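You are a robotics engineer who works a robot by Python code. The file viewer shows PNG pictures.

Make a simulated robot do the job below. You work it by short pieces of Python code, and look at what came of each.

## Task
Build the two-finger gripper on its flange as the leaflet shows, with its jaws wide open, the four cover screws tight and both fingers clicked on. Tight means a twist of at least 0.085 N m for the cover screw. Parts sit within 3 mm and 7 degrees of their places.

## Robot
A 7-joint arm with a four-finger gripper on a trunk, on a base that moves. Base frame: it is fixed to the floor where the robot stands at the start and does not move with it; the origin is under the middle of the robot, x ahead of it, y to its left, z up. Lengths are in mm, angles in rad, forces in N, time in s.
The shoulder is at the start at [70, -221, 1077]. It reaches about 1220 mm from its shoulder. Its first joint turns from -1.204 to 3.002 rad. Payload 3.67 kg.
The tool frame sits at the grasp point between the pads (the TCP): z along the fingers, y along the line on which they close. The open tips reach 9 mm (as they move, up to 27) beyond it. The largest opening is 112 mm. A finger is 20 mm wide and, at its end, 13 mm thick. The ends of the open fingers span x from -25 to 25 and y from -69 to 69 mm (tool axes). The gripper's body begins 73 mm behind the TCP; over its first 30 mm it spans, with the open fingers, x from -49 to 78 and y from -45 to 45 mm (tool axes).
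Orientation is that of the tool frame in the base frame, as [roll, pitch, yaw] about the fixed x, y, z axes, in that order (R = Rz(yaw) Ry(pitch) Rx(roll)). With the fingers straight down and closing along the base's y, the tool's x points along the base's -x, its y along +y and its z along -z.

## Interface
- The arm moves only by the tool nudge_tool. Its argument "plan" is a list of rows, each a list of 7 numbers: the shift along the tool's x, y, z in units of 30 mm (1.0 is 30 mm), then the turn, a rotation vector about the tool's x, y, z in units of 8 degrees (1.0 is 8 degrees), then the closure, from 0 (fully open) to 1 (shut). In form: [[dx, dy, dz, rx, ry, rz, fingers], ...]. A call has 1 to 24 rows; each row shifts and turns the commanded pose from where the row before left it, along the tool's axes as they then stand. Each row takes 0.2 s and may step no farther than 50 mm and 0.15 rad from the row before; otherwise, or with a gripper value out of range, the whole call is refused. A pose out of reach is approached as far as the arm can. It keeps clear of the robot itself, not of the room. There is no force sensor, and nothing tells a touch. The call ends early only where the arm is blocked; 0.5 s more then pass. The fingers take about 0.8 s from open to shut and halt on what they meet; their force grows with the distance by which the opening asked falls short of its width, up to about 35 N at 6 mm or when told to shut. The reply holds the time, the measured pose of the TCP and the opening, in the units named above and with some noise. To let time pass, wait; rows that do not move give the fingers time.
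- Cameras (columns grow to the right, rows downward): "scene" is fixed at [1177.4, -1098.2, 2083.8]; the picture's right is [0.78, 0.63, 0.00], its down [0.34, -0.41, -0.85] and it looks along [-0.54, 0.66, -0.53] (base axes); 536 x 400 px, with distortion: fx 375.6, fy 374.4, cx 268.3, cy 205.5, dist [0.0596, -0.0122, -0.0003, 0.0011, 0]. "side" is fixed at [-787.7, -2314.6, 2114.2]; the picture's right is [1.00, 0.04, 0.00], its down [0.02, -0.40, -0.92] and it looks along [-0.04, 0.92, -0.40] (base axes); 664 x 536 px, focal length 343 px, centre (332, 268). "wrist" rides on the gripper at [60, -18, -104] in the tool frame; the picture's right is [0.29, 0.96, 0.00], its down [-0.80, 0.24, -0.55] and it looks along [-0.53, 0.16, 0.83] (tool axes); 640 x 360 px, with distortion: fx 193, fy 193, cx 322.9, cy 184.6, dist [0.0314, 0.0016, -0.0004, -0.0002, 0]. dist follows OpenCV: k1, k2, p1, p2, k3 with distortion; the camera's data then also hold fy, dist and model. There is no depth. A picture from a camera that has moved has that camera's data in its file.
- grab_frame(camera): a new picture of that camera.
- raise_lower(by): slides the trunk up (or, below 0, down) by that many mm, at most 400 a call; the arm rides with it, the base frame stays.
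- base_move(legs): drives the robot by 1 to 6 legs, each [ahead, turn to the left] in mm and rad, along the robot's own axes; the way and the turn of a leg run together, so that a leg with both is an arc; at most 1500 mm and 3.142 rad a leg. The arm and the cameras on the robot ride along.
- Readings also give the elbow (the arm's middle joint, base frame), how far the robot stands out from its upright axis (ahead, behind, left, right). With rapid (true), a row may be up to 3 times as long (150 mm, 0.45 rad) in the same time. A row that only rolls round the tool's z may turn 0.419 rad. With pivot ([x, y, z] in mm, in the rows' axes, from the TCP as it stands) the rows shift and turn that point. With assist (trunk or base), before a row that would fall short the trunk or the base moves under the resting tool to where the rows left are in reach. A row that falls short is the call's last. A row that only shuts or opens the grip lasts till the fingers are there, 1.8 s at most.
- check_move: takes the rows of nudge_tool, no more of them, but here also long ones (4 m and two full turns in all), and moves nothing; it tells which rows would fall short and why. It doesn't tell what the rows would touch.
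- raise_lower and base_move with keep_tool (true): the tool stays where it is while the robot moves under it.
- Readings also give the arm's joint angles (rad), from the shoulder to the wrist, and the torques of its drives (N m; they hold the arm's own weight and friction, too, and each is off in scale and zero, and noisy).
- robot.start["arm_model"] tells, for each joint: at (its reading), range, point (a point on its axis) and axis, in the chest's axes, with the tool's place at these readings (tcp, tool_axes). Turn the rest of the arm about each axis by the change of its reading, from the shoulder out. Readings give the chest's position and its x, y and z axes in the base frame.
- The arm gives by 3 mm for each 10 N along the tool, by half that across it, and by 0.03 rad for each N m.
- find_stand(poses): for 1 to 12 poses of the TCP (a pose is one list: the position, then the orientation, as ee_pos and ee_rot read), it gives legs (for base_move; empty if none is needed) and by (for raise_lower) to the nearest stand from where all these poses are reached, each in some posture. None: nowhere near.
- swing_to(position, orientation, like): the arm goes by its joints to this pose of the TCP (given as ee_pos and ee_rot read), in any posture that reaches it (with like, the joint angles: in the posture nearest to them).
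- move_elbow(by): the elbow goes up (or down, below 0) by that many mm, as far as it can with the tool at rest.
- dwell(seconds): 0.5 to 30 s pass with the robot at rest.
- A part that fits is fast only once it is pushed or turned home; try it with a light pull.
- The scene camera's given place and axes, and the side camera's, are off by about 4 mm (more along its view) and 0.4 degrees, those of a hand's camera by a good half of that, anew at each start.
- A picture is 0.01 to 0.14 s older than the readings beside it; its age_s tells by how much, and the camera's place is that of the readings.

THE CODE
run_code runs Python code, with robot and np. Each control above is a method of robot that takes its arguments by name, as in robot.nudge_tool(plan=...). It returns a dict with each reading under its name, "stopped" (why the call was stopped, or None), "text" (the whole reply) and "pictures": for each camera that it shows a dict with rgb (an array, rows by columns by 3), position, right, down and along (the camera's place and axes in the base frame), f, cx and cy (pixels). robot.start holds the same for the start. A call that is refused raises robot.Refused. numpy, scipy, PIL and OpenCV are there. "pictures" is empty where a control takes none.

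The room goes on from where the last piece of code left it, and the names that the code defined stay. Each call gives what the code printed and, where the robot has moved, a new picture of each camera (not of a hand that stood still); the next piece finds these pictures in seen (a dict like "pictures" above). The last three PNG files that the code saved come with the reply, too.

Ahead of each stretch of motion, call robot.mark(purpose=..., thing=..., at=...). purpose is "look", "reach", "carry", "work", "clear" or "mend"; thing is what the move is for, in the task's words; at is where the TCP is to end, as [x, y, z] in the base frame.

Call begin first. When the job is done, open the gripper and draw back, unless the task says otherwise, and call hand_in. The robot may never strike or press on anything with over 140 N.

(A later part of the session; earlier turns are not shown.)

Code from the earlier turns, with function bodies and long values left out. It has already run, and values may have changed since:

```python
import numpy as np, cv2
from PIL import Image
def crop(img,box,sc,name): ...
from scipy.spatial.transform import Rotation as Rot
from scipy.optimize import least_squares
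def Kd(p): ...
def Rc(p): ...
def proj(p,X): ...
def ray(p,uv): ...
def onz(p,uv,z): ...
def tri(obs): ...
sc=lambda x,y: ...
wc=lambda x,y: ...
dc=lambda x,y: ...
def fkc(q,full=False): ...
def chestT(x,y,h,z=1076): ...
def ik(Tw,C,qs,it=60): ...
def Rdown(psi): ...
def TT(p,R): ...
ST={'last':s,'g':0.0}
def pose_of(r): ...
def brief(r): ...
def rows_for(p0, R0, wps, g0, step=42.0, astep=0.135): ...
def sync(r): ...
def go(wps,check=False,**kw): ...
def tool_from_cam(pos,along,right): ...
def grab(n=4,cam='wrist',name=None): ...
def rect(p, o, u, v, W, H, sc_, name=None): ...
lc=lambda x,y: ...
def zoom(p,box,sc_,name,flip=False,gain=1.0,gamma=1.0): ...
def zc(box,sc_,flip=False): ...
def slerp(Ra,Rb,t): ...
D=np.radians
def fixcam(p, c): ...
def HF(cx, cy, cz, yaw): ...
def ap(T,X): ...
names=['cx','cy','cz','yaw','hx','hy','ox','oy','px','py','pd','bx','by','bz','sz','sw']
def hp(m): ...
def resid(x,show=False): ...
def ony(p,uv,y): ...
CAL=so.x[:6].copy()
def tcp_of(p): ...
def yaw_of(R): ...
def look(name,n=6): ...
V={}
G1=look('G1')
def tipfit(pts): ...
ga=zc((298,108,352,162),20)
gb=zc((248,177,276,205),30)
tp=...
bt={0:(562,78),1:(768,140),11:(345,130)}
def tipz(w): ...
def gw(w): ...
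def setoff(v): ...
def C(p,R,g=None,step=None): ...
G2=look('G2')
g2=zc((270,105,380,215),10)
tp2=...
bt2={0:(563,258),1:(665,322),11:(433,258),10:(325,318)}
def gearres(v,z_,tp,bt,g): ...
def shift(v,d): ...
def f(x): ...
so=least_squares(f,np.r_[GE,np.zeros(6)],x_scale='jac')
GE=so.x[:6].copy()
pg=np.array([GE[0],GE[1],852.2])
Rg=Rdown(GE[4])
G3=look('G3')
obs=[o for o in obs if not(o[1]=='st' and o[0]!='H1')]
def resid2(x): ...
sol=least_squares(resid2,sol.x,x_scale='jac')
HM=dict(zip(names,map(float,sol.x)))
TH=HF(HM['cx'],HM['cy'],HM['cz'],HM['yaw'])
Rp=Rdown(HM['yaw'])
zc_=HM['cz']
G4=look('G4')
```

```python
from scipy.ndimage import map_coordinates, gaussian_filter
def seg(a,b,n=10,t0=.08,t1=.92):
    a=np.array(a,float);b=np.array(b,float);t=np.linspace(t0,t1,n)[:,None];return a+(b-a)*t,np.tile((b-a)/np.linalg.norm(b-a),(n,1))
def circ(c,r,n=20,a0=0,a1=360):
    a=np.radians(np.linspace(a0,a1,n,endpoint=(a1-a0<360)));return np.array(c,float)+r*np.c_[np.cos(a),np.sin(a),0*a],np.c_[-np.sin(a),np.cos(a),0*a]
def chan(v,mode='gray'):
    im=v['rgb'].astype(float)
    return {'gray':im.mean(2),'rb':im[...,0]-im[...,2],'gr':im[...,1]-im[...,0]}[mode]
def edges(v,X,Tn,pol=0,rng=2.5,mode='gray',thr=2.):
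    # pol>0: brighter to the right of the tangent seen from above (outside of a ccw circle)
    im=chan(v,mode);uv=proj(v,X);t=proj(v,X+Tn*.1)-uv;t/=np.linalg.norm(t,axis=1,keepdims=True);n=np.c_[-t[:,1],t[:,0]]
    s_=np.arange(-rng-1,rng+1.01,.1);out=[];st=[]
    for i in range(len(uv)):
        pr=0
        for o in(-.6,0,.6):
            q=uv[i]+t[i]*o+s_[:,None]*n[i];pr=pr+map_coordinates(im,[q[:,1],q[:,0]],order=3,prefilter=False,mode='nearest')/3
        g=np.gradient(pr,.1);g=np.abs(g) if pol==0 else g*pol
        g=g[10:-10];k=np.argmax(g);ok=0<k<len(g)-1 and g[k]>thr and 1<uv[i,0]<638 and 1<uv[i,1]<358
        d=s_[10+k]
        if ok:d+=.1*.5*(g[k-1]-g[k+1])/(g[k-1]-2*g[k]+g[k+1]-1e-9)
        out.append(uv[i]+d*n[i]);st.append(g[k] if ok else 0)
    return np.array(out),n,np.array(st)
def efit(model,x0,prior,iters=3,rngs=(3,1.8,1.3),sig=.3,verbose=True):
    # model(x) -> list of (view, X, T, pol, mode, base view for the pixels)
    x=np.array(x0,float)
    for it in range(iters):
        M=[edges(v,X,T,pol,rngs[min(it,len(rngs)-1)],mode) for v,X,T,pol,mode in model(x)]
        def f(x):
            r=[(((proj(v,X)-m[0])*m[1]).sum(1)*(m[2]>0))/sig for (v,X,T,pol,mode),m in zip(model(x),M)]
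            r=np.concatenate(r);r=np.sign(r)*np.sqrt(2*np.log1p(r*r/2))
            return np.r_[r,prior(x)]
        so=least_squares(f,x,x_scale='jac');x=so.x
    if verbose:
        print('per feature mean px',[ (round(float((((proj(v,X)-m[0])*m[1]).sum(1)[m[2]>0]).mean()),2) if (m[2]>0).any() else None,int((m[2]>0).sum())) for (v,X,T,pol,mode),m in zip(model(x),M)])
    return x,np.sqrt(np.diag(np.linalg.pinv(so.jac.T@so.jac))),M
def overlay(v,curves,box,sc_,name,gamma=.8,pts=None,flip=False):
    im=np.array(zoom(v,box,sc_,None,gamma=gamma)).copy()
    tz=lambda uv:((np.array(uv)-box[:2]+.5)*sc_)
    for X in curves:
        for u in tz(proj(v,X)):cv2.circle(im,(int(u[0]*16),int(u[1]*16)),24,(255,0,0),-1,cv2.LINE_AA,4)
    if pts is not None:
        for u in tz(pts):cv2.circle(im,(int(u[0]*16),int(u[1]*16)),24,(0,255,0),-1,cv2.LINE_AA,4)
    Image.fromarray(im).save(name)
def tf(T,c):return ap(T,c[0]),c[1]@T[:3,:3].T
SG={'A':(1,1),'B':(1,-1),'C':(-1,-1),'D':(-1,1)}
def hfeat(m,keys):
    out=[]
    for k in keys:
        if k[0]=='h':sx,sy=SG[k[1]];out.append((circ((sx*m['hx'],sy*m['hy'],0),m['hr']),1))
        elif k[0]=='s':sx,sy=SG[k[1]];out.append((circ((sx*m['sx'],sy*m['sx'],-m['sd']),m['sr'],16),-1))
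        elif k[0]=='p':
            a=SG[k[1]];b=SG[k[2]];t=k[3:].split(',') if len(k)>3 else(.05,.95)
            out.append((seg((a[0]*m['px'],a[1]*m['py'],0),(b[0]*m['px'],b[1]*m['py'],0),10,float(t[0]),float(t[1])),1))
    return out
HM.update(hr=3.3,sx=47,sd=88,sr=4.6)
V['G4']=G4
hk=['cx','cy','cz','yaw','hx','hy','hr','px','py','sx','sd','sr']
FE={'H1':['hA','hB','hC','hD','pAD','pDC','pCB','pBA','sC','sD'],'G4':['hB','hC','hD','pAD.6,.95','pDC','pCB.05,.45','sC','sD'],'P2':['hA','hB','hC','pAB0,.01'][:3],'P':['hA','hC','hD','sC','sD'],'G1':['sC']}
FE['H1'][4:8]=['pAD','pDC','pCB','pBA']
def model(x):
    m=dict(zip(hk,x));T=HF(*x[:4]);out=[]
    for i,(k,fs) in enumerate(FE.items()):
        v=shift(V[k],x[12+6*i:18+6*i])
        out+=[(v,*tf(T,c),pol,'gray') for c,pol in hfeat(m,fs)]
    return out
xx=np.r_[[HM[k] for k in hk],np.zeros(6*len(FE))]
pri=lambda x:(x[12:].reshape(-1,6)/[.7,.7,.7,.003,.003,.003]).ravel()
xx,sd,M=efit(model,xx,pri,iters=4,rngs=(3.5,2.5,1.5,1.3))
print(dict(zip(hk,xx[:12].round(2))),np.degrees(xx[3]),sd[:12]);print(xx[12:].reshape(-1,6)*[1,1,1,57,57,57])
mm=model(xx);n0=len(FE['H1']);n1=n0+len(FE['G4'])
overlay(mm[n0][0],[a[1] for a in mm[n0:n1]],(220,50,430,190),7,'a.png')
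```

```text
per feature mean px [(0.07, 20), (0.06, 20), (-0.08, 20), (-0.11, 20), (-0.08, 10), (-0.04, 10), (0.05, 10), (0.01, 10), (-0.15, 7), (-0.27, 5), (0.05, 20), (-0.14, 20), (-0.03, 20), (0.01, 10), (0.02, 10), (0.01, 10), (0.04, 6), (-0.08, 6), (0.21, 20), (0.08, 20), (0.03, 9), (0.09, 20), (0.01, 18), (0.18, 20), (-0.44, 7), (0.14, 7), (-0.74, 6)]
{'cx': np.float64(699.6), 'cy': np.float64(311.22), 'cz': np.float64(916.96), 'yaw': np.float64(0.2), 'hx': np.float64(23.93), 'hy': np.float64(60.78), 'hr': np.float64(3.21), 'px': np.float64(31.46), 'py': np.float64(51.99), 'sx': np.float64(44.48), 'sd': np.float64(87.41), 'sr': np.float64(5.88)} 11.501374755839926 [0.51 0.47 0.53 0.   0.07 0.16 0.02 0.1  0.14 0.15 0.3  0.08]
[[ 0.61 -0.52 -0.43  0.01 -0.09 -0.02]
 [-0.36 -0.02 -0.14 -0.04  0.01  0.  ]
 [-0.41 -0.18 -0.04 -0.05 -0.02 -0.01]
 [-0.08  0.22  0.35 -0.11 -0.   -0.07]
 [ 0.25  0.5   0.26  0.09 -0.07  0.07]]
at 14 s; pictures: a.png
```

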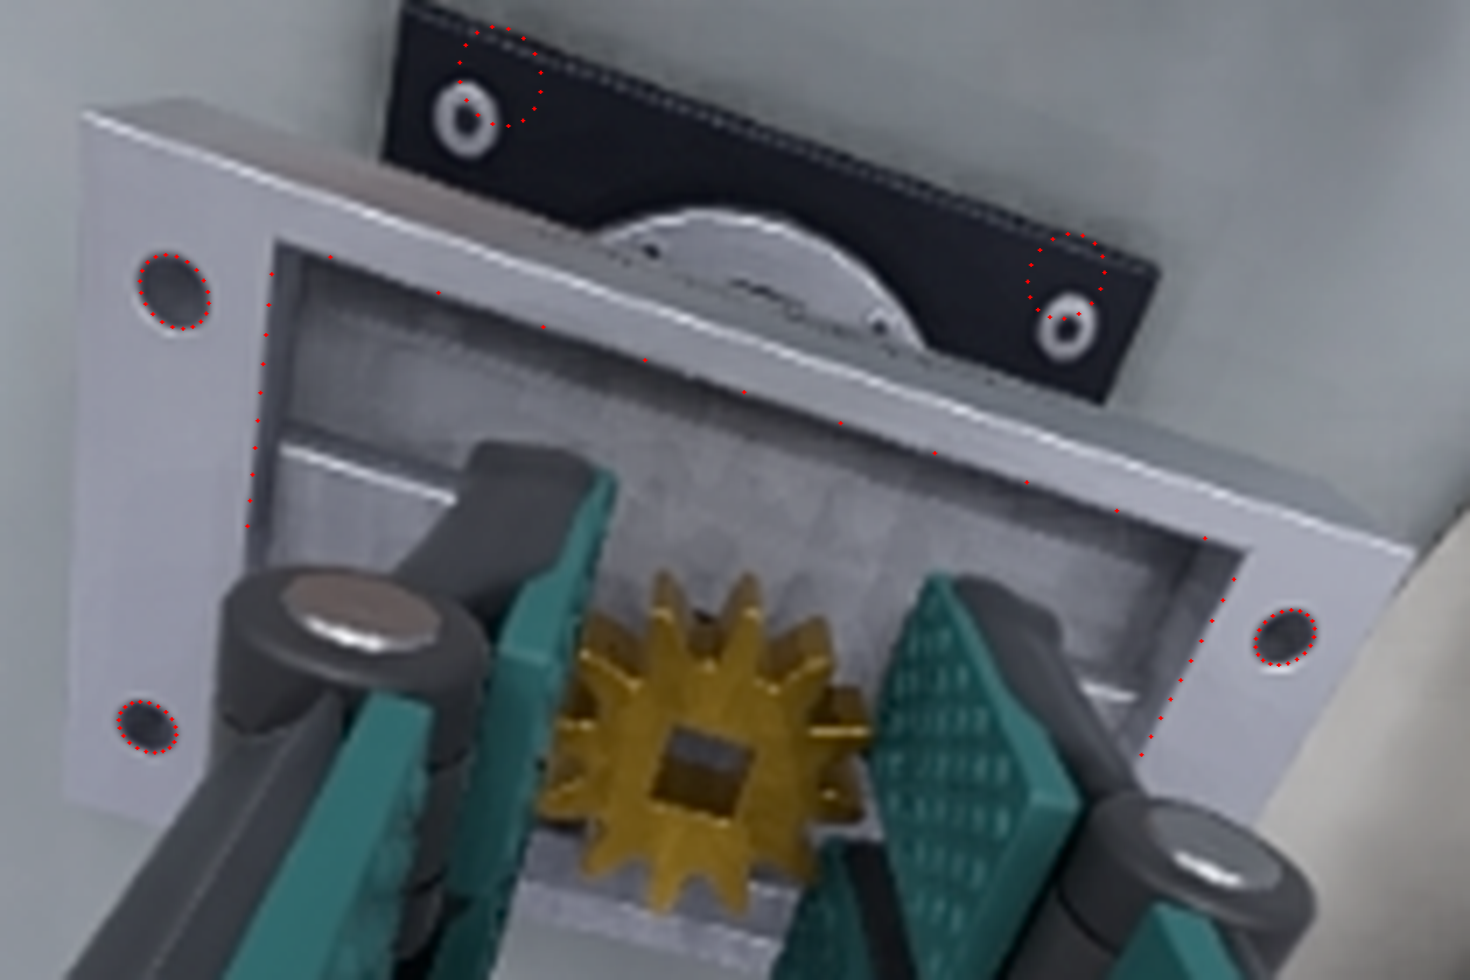

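```python
g4=zc((220,50,430,190),7)
Ti=np.linalg.inv(TH);print(ap(Ti,onz(G4,[g4(466,119),g4(1067,328)],829.5)))
def hfeat(m,keys):
    out=[]
    for k in keys:
        if k[0]=='h':sx,sy=SG[k[1]];out.append((circ((sx*m['hx'],sy*m['hy'],0),m['hr']),1))
        elif k[0]=='s':sx,sy=SG[k[1]];out.append((circ((sx*m['sx'],sy*m['sy'],-m['sd']),m['sr'],16),-1))
        elif k[0]=='p':
            a=SG[k[1]];b=SG[k[2]];t=k[3:].split(',') if len(k)>3 else(.05,.95)
            out.append((seg((a[0]*m['px'],a[1]*m['py'],0),(b[0]*m['px'],b[1]*m['py'],0),10,float(t[0]),float(t[1])),1))
    return out
q_=ap(Ti,onz(G4,[g4(466,119),g4(1067,328)],829.5))
HM.update(sx=-q_[:,0].mean(),sy=abs(q_[:,1]).mean(),sr=4.3,sd=87.5)
hk=['cx','cy','cz','yaw','hx','hy','hr','px','py','sx','sd','sr','sy'];NK=len(hk)
def model(x):
    m=dict(zip(hk,x));T=HF(*x[:4]);out=[]
    for i,(k,fs) in enumerate(FE.items()):
        v=shift(V[k],x[NK+6*i:NK+6+6*i])
        out+=[(v,*tf(T,c),pol,'gray') for c,pol in hfeat(m,fs)]
    return out
xx=np.r_[[HM[k] for k in hk],np.zeros(6*len(FE))]
pri=lambda x:(x[NK:].reshape(-1,6)/[.7,.7,.7,.003,.003,.003]).ravel()
xx,sd,M=efit(model,xx,pri,iters=4,rngs=(3.5,2.5,1.5,1.3))
print({k:round(float(a),2) for k,a in zip(hk,xx)},np.degrees(xx[3]),sd[:NK]);print(xx[NK:].reshape(-1,6)*[1,1,1,57,57,57])
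HM.update(dict(zip(hk,map(float,xx))));TH=HF(*xx[:4])
G4c=shift(G4,xx[NK+6:NK+12])
zoom(G4,(290,125,350,185),18,'a.png',gamma=.7)
```

```text
[[-37.4  -48.81 -87.54]
 [-37.41  47.34 -87.54]]
per feature mean px [(0.06, 20), (0.06, 20), (-0.07, 20), (-0.12, 20), (-0.07, 10), (-0.04, 10), (0.05, 10), (0.01, 10), (0.01, 16), (0.1, 16), (0.06, 20), (-0.14, 20), (-0.03, 20), (0.01, 10), (0.03, 10), (0.01, 10), (0.02, 16), (0.03, 16), (0.2, 20), (0.08, 20), (0.03, 9), (0.08, 20), (-0.01, 19), (0.17, 20), (-0.12, 16), (-0.26, 16), (-0.05, 16)]
{'cx': 699.41, 'cy': 311.92, 'cz': 917.48, 'yaw': 0.2, 'hx': 23.86, 'hy': 60.6, 'hr': 3.2, 'px': 31.37, 'py': 51.84, 'sx': 37.75, 'sd': 87.1, 'sr': 4.37, 'sy': 47.86} 11.45507165903118 [0.5  0.41 0.51 0.   0.06 0.15 0.02 0.09 0.13 0.15 0.25 0.03 0.11]
[[ 0.65 -0.32 -0.31  0.18 -0.06 -0.03]
 [-0.46  0.41 -0.13  0.09 -0.02 -0.01]
 [-0.3  -0.05  0.02 -0.02 -0.05 -0.02]
 [-0.08 -0.01  0.31 -0.09 -0.06 -0.03]
 [ 0.2  -0.04  0.11 -0.   -0.04 -0.01]]
at 14 s; pictures: a.png
```

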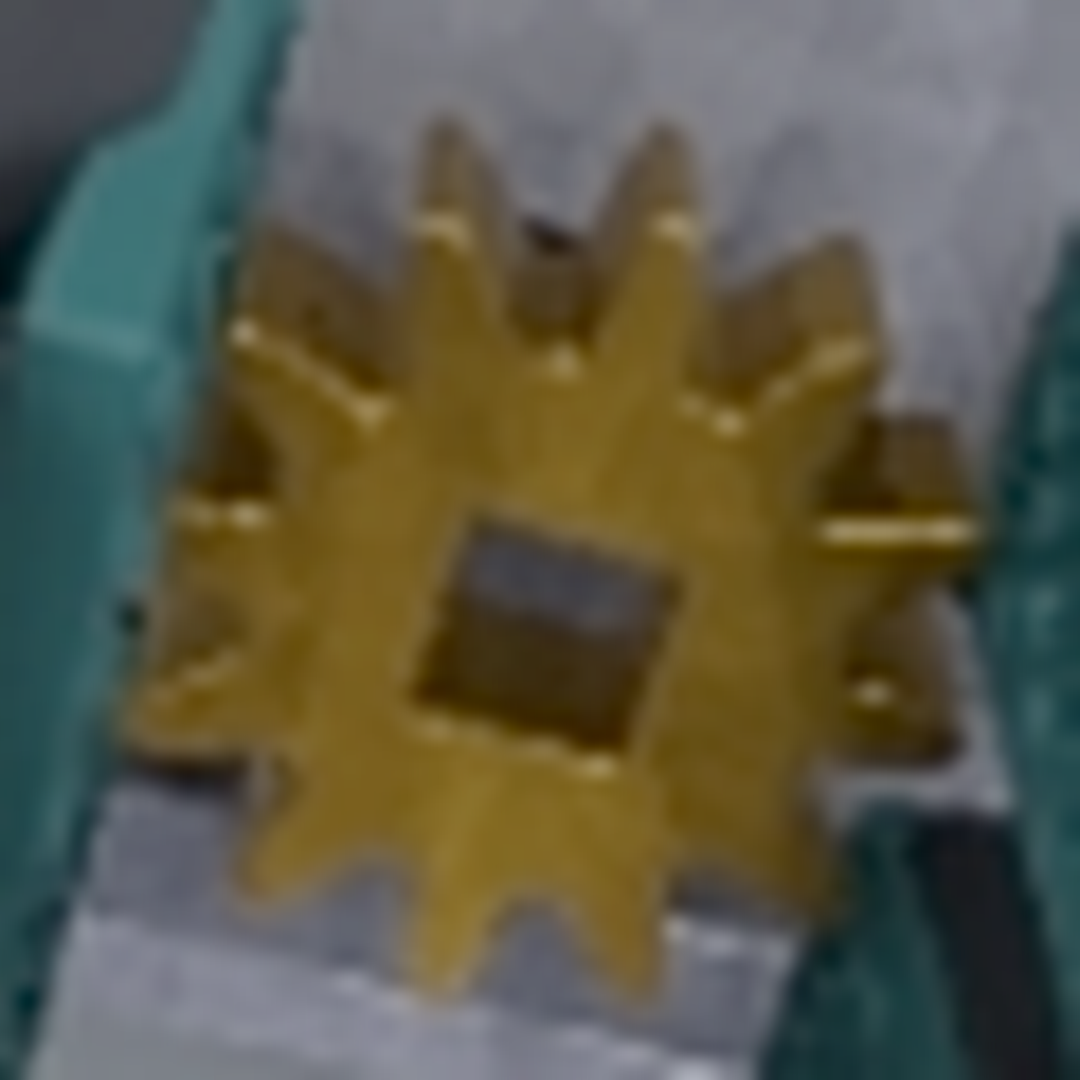

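```python
VC={k:shift(V[k],xx[NK+6*i:NK+6+6*i]) for i,k in enumerate(FE)}
def model(x):
    out=[]
    for k in('H1','G4','G1'):
        out.append((VC[k],*tf(TH,seg((x[0],55,x[1]),(x[0],-55,x[1]),24,.1,.75 if k=='G1' else .9)),1,'gray'))
    return out
xb,sd,M=efit(model,[-49,-97],lambda x:[],rngs=(4,2,1.5));print(xb,sd,'table z',xb[1]+HM['cz'])
ZT=xb[1]+HM['cz']
g4b=zc((290,125,350,185),18)
tp4={0:(683,212),1:(880,345),2:(980,540),3:(958,750),4:(830,920),5:(640,1003),6:(430,1005),7:(243,900),8:(125,730),10:(232,325),11:(440,210)}
bt4={0:(668,118),11:(445,115),1:(848,235),10:(272,225)}
hol=[(472,508),(690,572),(632,765),(405,708)]
def f(x):
    cx,cy,cz,a,th,hw=x;r=17.63;out=[]
    for i,uv in tp4.items():
        an=a+np.pi-i*np.pi/6
        out+=list((proj(G4c,[cx+r*np.cos(an),cy+r*np.sin(an),cz])[0]-g4b(*uv))/.3)
        if i in bt4:out+=list((proj(G4c,[cx+r*np.cos(an),cy+r*np.sin(an),cz-th])[0]-g4b(*bt4[i]))/.4)
    for uv,(u,w) in zip(hol,[(-1,-1),(-1,1),(1,1),(1,-1)]):
        out+=list((proj(G4c,ap(HF(cx,cy,cz,a),[u*hw,w*hw,0]))[0]-g4b(*uv))/.3)
    return np.array(out)
so=least_squares(f,[699,311,941,D(11.5),11,4.4]);print(so.x,np.degrees(so.x[3]),np.abs(so.fun).max())
t4,R4=tcp_of(shift(G4['raw'],xx[NK+6:NK+12]));print(t4,'gear in tool',R4.T@(so.x[:3]-t4))
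```

```text
per feature mean px [(-0.07, 24), (0.05, 24), (0.03, 20)]
[-49.55 -97.14] [0.04 0.13] table z 820.3410059195209
[700.13 312.06 938.29   0.2   11.91   4.57] 11.303971243867373 3.148017116189692
[698.97 311.43 963.44] gear in tool [-1.14  0.29 25.16]
at 14 s; pictures: none, as the robot has not moved
```

```python
def f2(x):
    cx,cy,r,a,th,hw=x;cz=t4[2]-(G3['tcp'][2]-ZT)+th;out=[]
    for i,uv in tp4.items():
        an=a+np.pi-i*np.pi/6
        out+=list((proj(G4c,[cx+r*np.cos(an),cy+r*np.sin(an),cz])[0]-g4b(*uv))/.3)
        if i in bt4:out+=list((proj(G4c,[cx+r*np.cos(an),cy+r*np.sin(an),cz-th])[0]-g4b(*bt4[i]))/.4)
    for uv,(u,w) in zip(hol,[(-1,-1),(-1,1),(1,1),(1,-1)]):
        out+=list((proj(G4c,ap(HF(cx,cy,cz,a),[u*hw,w*hw,0]))[0]-g4b(*uv))/.3)
    return np.array(out)
so=least_squares(f2,[699,311,17.6,D(11.5),11,4.4]);print(so.x,np.degrees(so.x[3]),np.abs(so.fun).max())
gz=t4[2]-(G3['tcp'][2]-ZT)+so.x[4];print('gear in tool',R4.T@(np.r_[so.x[:2],gz]-t4))
def f3(x):
    g=np.r_[x[0],x[1],ZT+x[4],x[2],x[3],x[4]]
    return np.r_[gearres(VC['G1'],ga,tp,bt,g),gearres(shift(G2,x[5:11]),g2,tp2,bt2,g),x[5:8]/.5,x[8:11]/.003]
s3=least_squares(f3,np.r_[562,247,17.6,.45,11.5,np.zeros(6)],x_scale='jac');print(s3.x,np.abs(s3.fun).max())
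```

```text
[698.15 311.05  17.01   0.2   11.49   4.41] 11.30397113413664 3.148016569701042
gear in tool [ 0.99 -0.28 20.74]
[562.56 246.73  17.5    0.45  11.11   0.45   0.15   0.16   0.    -0.    -0.  ] 2.1161053860299717
at 14 s; pictures: none, as the robot has not moved
```

```python
GT=np.array([0.9,-0.25,21.0])
def locate(v,keys=None,extra=None,show=None,rngs=(3,1.8,1.3),st=.8):
    def model(x):
        w=shift(v,x);fs=(hfeat(HM,keys) if keys else [])+(extra or [])
        return [(w,*tf(TH,c),pol,'gray') for c,pol in fs]
    x,sd,M=efit(model,np.zeros(6),lambda x:x/[st,st,st,.002,.002,.002],rngs=rngs)
    w=shift(v,x);w['tcp'],w['R']=tcp_of(shift(v['raw'],x))
    # shift() turns about the lens; keep the tcp consistent with it
    print('corr',x[:3],x[3:]*57.3,'tcp',w['tcp'],'yaw',round(yaw_of(w['R']),2),'tilt',w['R'][:2,2]*57.3,'tcp-cmd',w['tcp']-v['cmd'][0])
    if show:overlay(w,[a[1] for a in model(x)],show,6,'ov.png')
    return w
def inH(X):return ap(np.linalg.inv(TH),X)[0]
def Hw(*p):return ap(TH,p)[0]
G4c=locate(G4,FE['G4']);setoff(G4c)
print(inH(G4c['tcp']+G4c['R']@GT))
r=go([C(Hw(0,0,13.5)-Rp@GT,Rp)])
G5=locate(look('G5'),FE['G4']);print('gear',inH(G5['tcp']+G5['R']@GT))
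```

```text
per feature mean px [(0.06, 20), (-0.14, 20), (-0.03, 20), (0.01, 10), (0.03, 10), (0.01, 10), (0.02, 16), (0.03, 16)]
corr [-0.46  0.46 -0.12] [ 0.08 -0.02 -0.02] tcp [698.97 311.44 963.44] yaw 11.52 tilt [0.24 0.26] tcp-cmd [-2.13 -0.08 -0.16]
[-1.32 -0.56 24.95]
1 rows; err [-1.57 -0.23 -0.54] rot err [0.17 0.12 0.3 ]
t 14.8 pos [700.8 312.2 951.6] rot [3.141, -0.003, -2.939] w 31.1 stop None q [1.988, 0.653, 1.271, 1.997, 1.857, 1.405, -1.524] tq [60.57, -6.19, 10.37, -9.2, -0.06, -0.21, 0.15]
G5 cam-tcp [699.66 311.44 950.3 ] yaw 11.6 tilt [-0.11 -0.2 ] | -read [-1.14 -0.76 -1.3 ] | -cmd [-2.7  -0.99 -1.84]
per feature mean px [(0.02, 20), (-0.15, 20), (-0.08, 20), (0.01, 10), (-0.06, 10), (0.01, 10), (0.02, 16), (0.1, 16)]
corr [-0.28  0.99  0.73] [ 0.13 -0.06 -0.07] tcp [699.53 312.59 951.14] yaw 11.53 tilt [-0.05 -0.07] tcp-cmd [-2.84  0.16 -1.  ]
gear [-0.67  0.35 12.66]
at 15 s; pictures: scene, wrist, side
```

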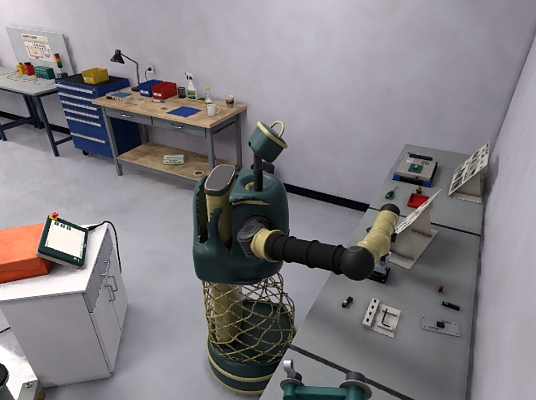

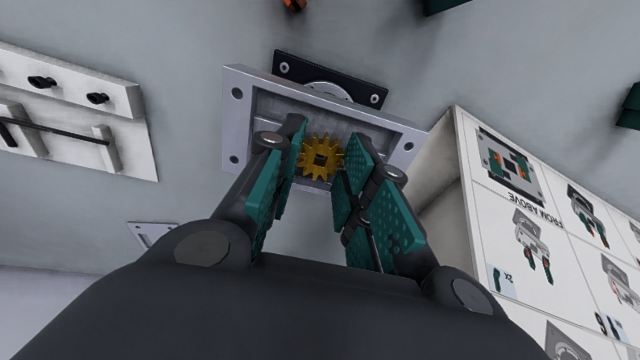

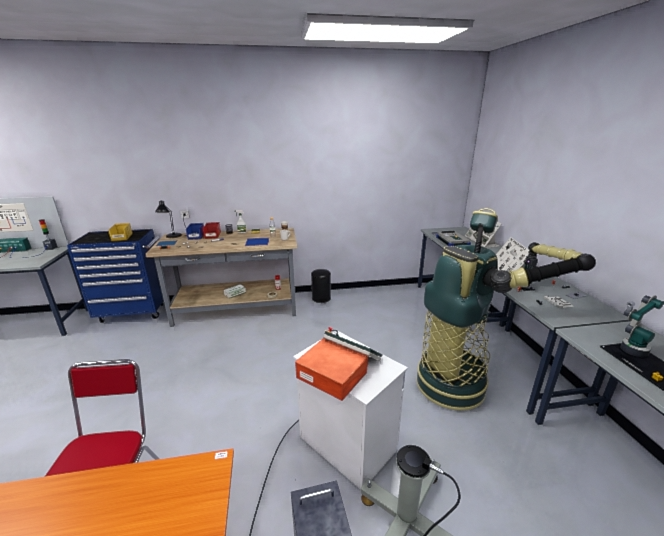

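```python
setoff(G5)
r=go([C(Hw(0,0,12)-Rp@GT,Rp),C(Hw(0,0,8)-Rp@GT,Rp),C(Hw(0,0,0.4)-Rp@GT,Rp,None,4)])
G6=locate(look('G6'),FE['G4']);print('gear',inH(G6['tcp']+G6['R']@GT))
zoom(G6,(290,125,350,185),18,'a.png',gamma=.7)
```

```text
4 rows; err [-2.28 -0.29  0.92] rot err [ 0.13 -0.   -0.1 ]
t 15.9 pos [700.8 311.9 940.8] rot [3.141, 0.0, -2.948] w 31.1 stop None q [1.977, 0.653, 1.26, 2.002, 1.843, 1.391, -1.513] tq [57.56, -5.85, 8.82, -9.98, -0.19, -0.05, 0.15]
G6 cam-tcp [700.43 309.78 940.93] yaw 11.06 tilt [-0.22 -0.1 ] | -read [-0.37 -2.12  0.13] | -cmd [-2.65 -2.4   1.05]
per feature mean px [(0.06, 20), (-0.18, 20), (-0.03, 20), (0.03, 8), (-0.01, 10), (0.07, 10), (0.03, 16), (0.06, 16)]
corr [-0.58  1.85 -0.93] [ 0.13 -0.1   0.05] tcp [700.01 311.91 940.16] yaw 11.1 tilt [-0.12  0.02] tcp-cmd [-3.07 -0.28  0.28]
gear [-0.36 -0.36  1.68]
at 16 s; pictures: scene, wrist, side, a.png
```

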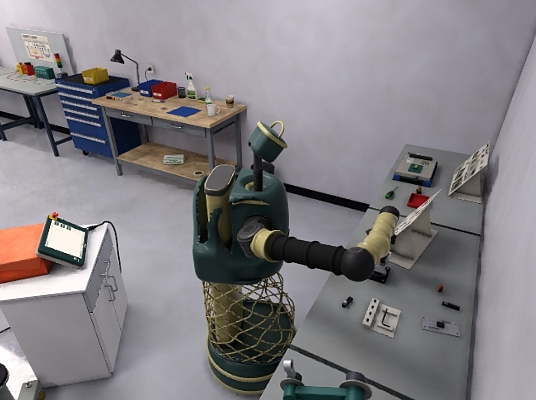

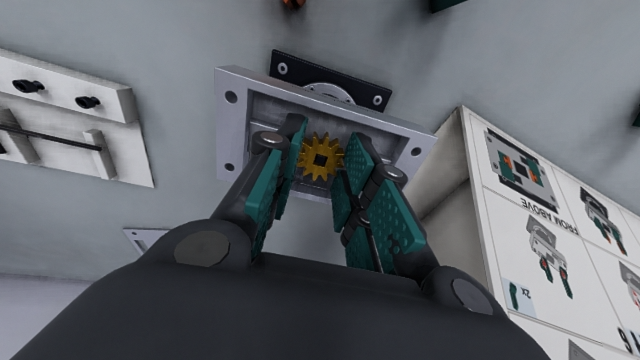

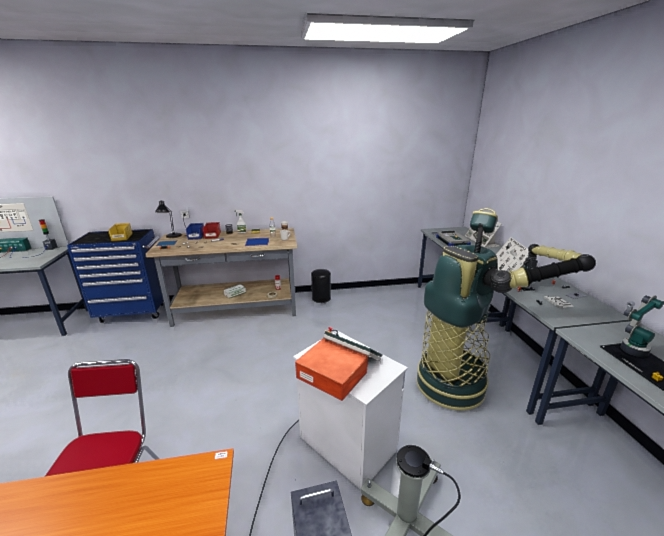

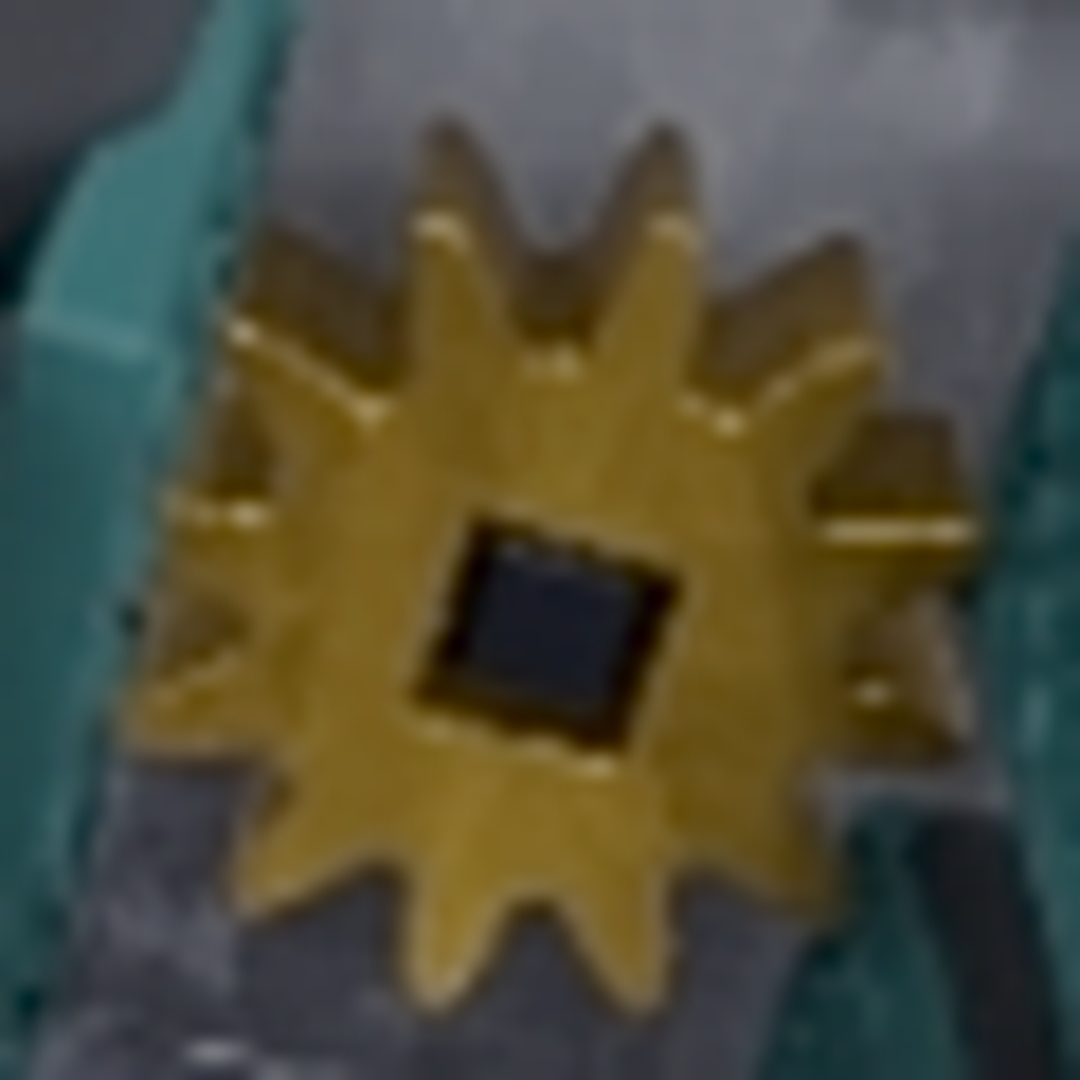

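```python
robot.mark(purpose='work',thing='pinion',at=list(map(float,Hw(0,0,20))))
r=go([(ST['p']+[0.3,0.3,-2.8],None,None)])
G7=locate(look('G7'),FE['G4']);print('gear',inH(G7['tcp']+G7['R']@GT))
zoom(G7,(290,125,350,185),18,'a.png',gamma=.7)
```

```text
1 rows; err [-2.58 -0.59  3.72] rot err [ 0.14 -0.06 -0.1 ]
t 16.3 pos [700.8 311.9 940.8] rot [3.141, 0.001, -2.948] w 31.1 stop None q [1.977, 0.653, 1.258, 2.002, 1.841, 1.389, -1.513] tq [51.55, -6.91, 6.62, -8.64, -0.07, -0.22, 0.12]
G7 cam-tcp [700.41 309.81 940.83] yaw 11.05 tilt [-0.12 -0.09] | -read [-0.39 -2.09  0.03] | -cmd [-2.97 -2.68  3.75]
per feature mean px [(0.05, 20), (-0.18, 20), (-0.02, 20), (0.03, 8), (0.0, 10), (0.07, 10), (0.03, 16), (0.08, 16)]
corr [-0.58  1.85 -0.86] [ 0.11 -0.09  0.04] tcp [699.97 311.91 940.12] yaw 11.1 tilt [-0.03  0.02] tcp-cmd [-3.41 -0.58  3.04]
gear [-0.36 -0.36  1.64]
at 16 s; pictures: scene, wrist, side, a.png
```

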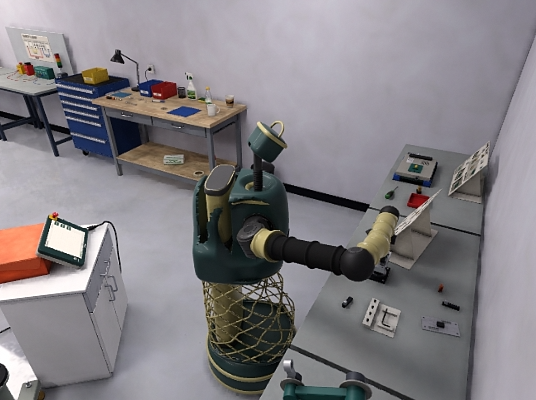

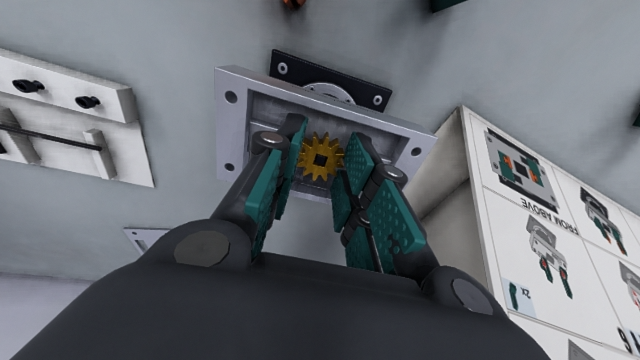

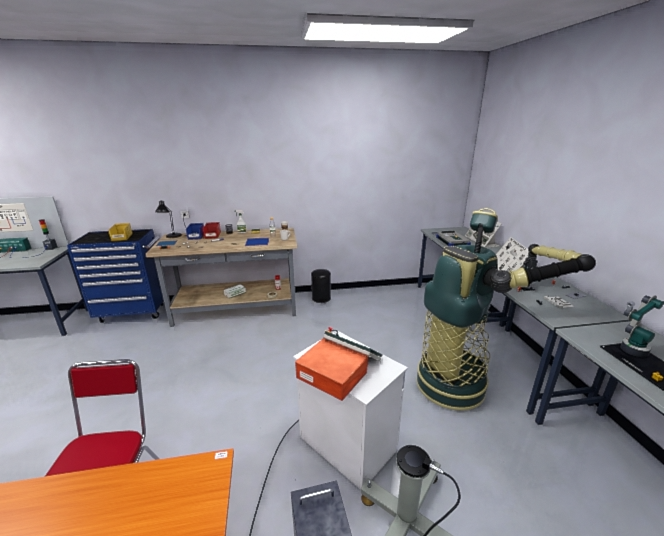

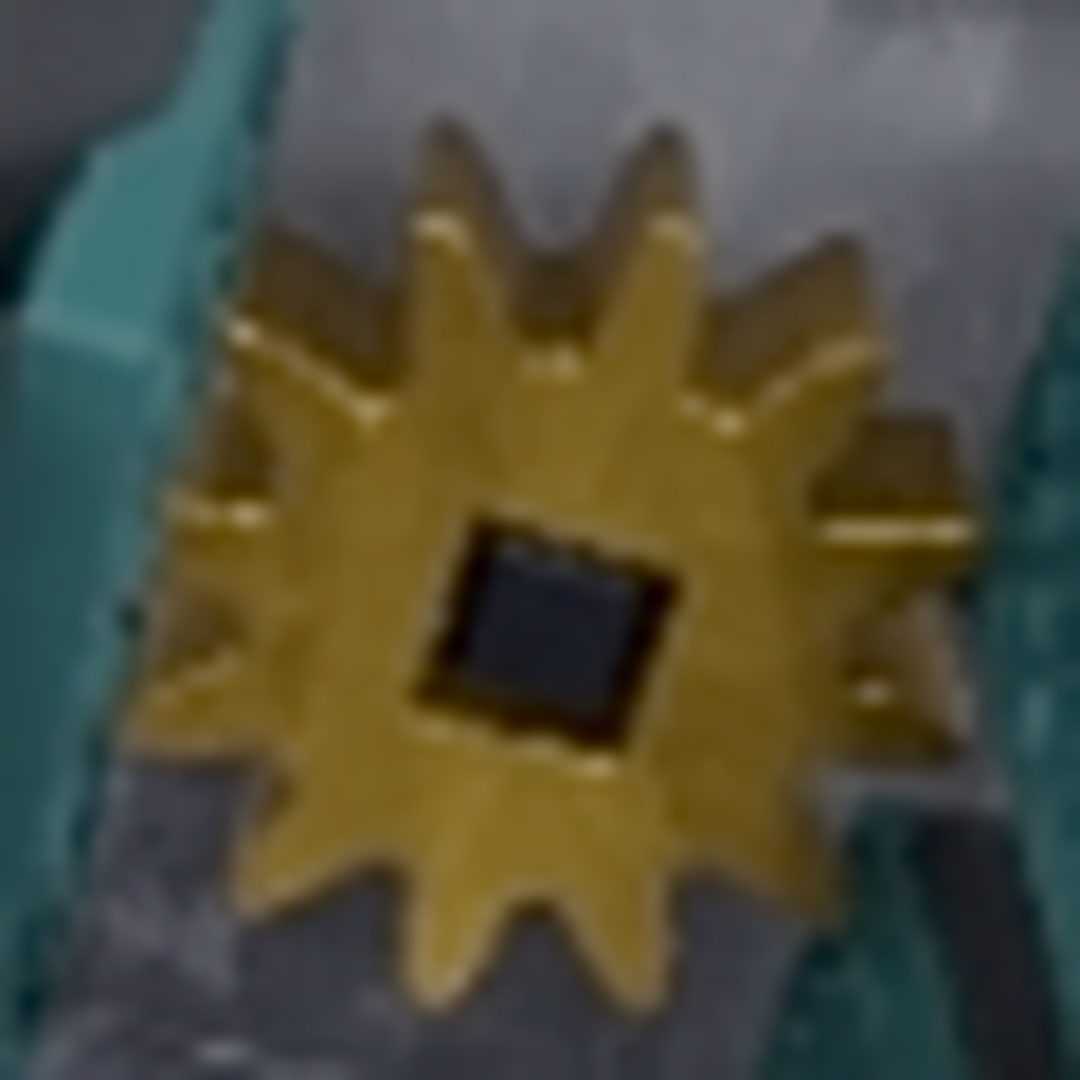

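```python
robot.mark(purpose='clear',thing='pinion',at=list(map(float,Hw(0,0,60))))
p=ST['p']+[-.3,-.3,4.2]
r=go([(p,None,gw(30)),(p,None,gw(42)),(p+[0,0,2],None,gw(46)),(p+[0,0,34],None,gw(60))])
G8=locate(look('G8'),['hC','hD','pDC','sC','sD'])
zoom(G8,(250,60,410,190),9,'a.png',gamma=.7)
```

```text
4 rows; err [-2.08 -1.69 -1.68] rot err [ 0.24  0.02 -0.1 ]
t 17.6 pos [701.  310.5 973.6] rot [3.139, 0.0, -2.948] w 59.8 stop None q [2.005, 0.658, 1.293, 1.99, 1.883, 1.433, -1.525] tq [60.52, -5.98, 10.04, -10.06, 0.08, -0.28, 0.25]
G8 cam-tcp [700.32 311.33 974.27] yaw 11.07 tilt [-0.22 -0.03] | -read [-0.68  0.83  0.67] | -cmd [-2.76 -0.86 -1.01]
per feature mean px [(-0.12, 20), (-0.06, 20), (0.05, 10), (0.01, 16), (0.02, 16)]
corr [-0.54 -0.46 -0.28] [ 0.07 -0.16  0.  ] tcp [700.07 311.01 974.18] yaw 11.08 tilt [-0.06  0.04] tcp-cmd [-3.01 -1.18 -1.1 ]
at 18 s; pictures: scene, wrist, side, a.png
```

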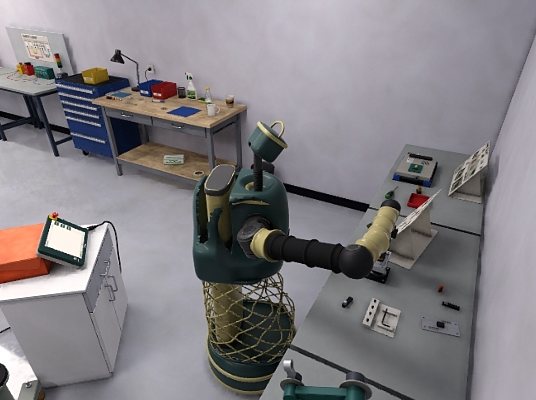

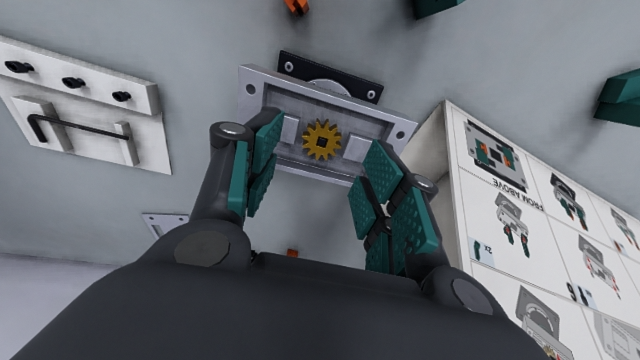

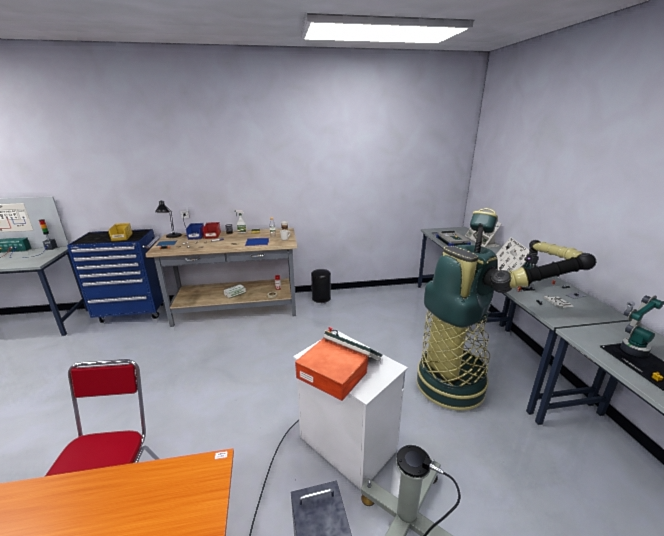

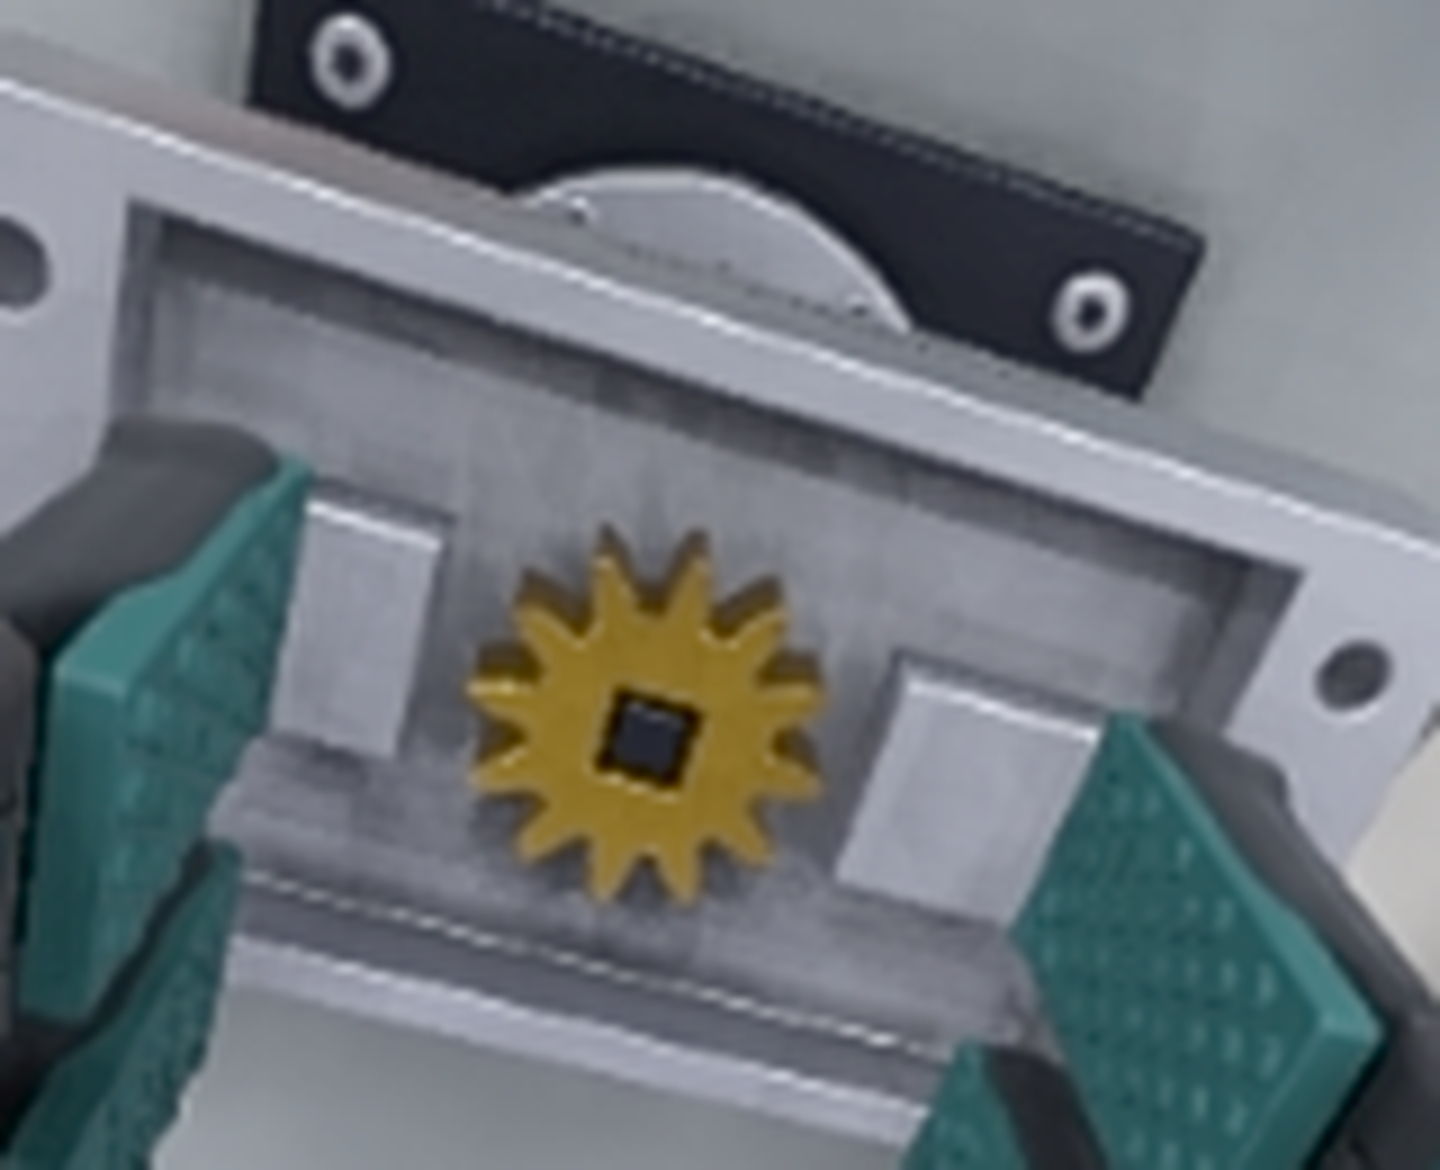

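```python
g8=zc((250,60,410,190),9)
tp8=[(703,556),(783,607),(831,693),(824,790),(769,864),(689,906),(600,902),(520,859),(470,785),(466,690),(516,606),(600,553)]
bt8={0:(700,524),11:(605,520),1:(778,577),10:(528,572)}
def f(x):return np.array(gearres(G8,g8,tp8,bt8,[*Hw(x[0],x[1],x[2]),x[3],x[4],x[5]])+[x[0]/.3,x[1]/.3])
so=least_squares(f,[0,0,0,17.4,.2,11.3]);print(so.x,np.degrees(so.x[4]),np.abs(so.fun).max())
for z in (-1.5,0,1.6):print(z,inH(onz(G8,g8(651,738),HM['cz']+z)))
overlay(G8,[ap(TH,[(a*4.4,b*4.4,-1.3) for a in(-1,1) for b in(-1,1)]),ap(TH,[(a*11,b*23,z) for a in(-1,1) for b in(-1,1) for z in(-6.5,-12.75)])],(285,105,365,175),16,'a.png',gamma=.7)
```

```text
[ 0.01 -0.03 -0.1  17.53  0.2  11.  ] 11.639572539628563 2.1498425343821737
-1.5 [ 0.28  0.34 -1.5 ]
0 [-0.28  0.17  0.  ]
1.6 [-0.88  0.    1.6 ]
at 18 s; pictures: a.png
```

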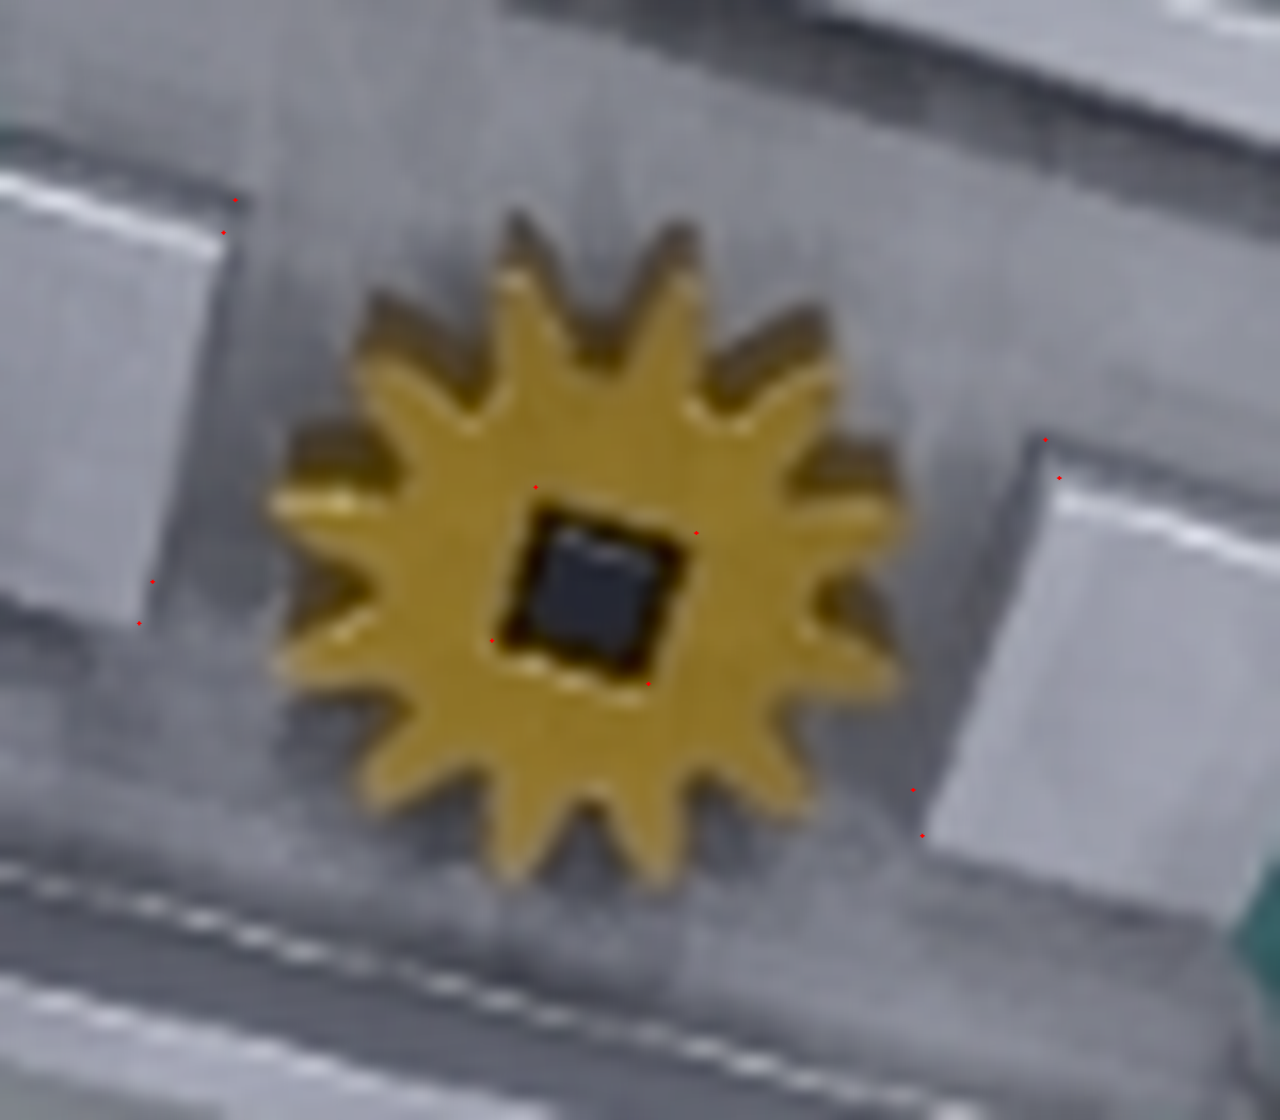

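```python
zoom(V['H1'],(0,0,110,60),12,'a.png',gamma=.5)
zoom(G1,(0,105,110,190),12,'b.png',gamma=.5)
zoom(G8,(0,20,180,185),8,'c.png',gamma=.7)
```

```text
at 18 s; pictures: a.png, b.png, c.png
```

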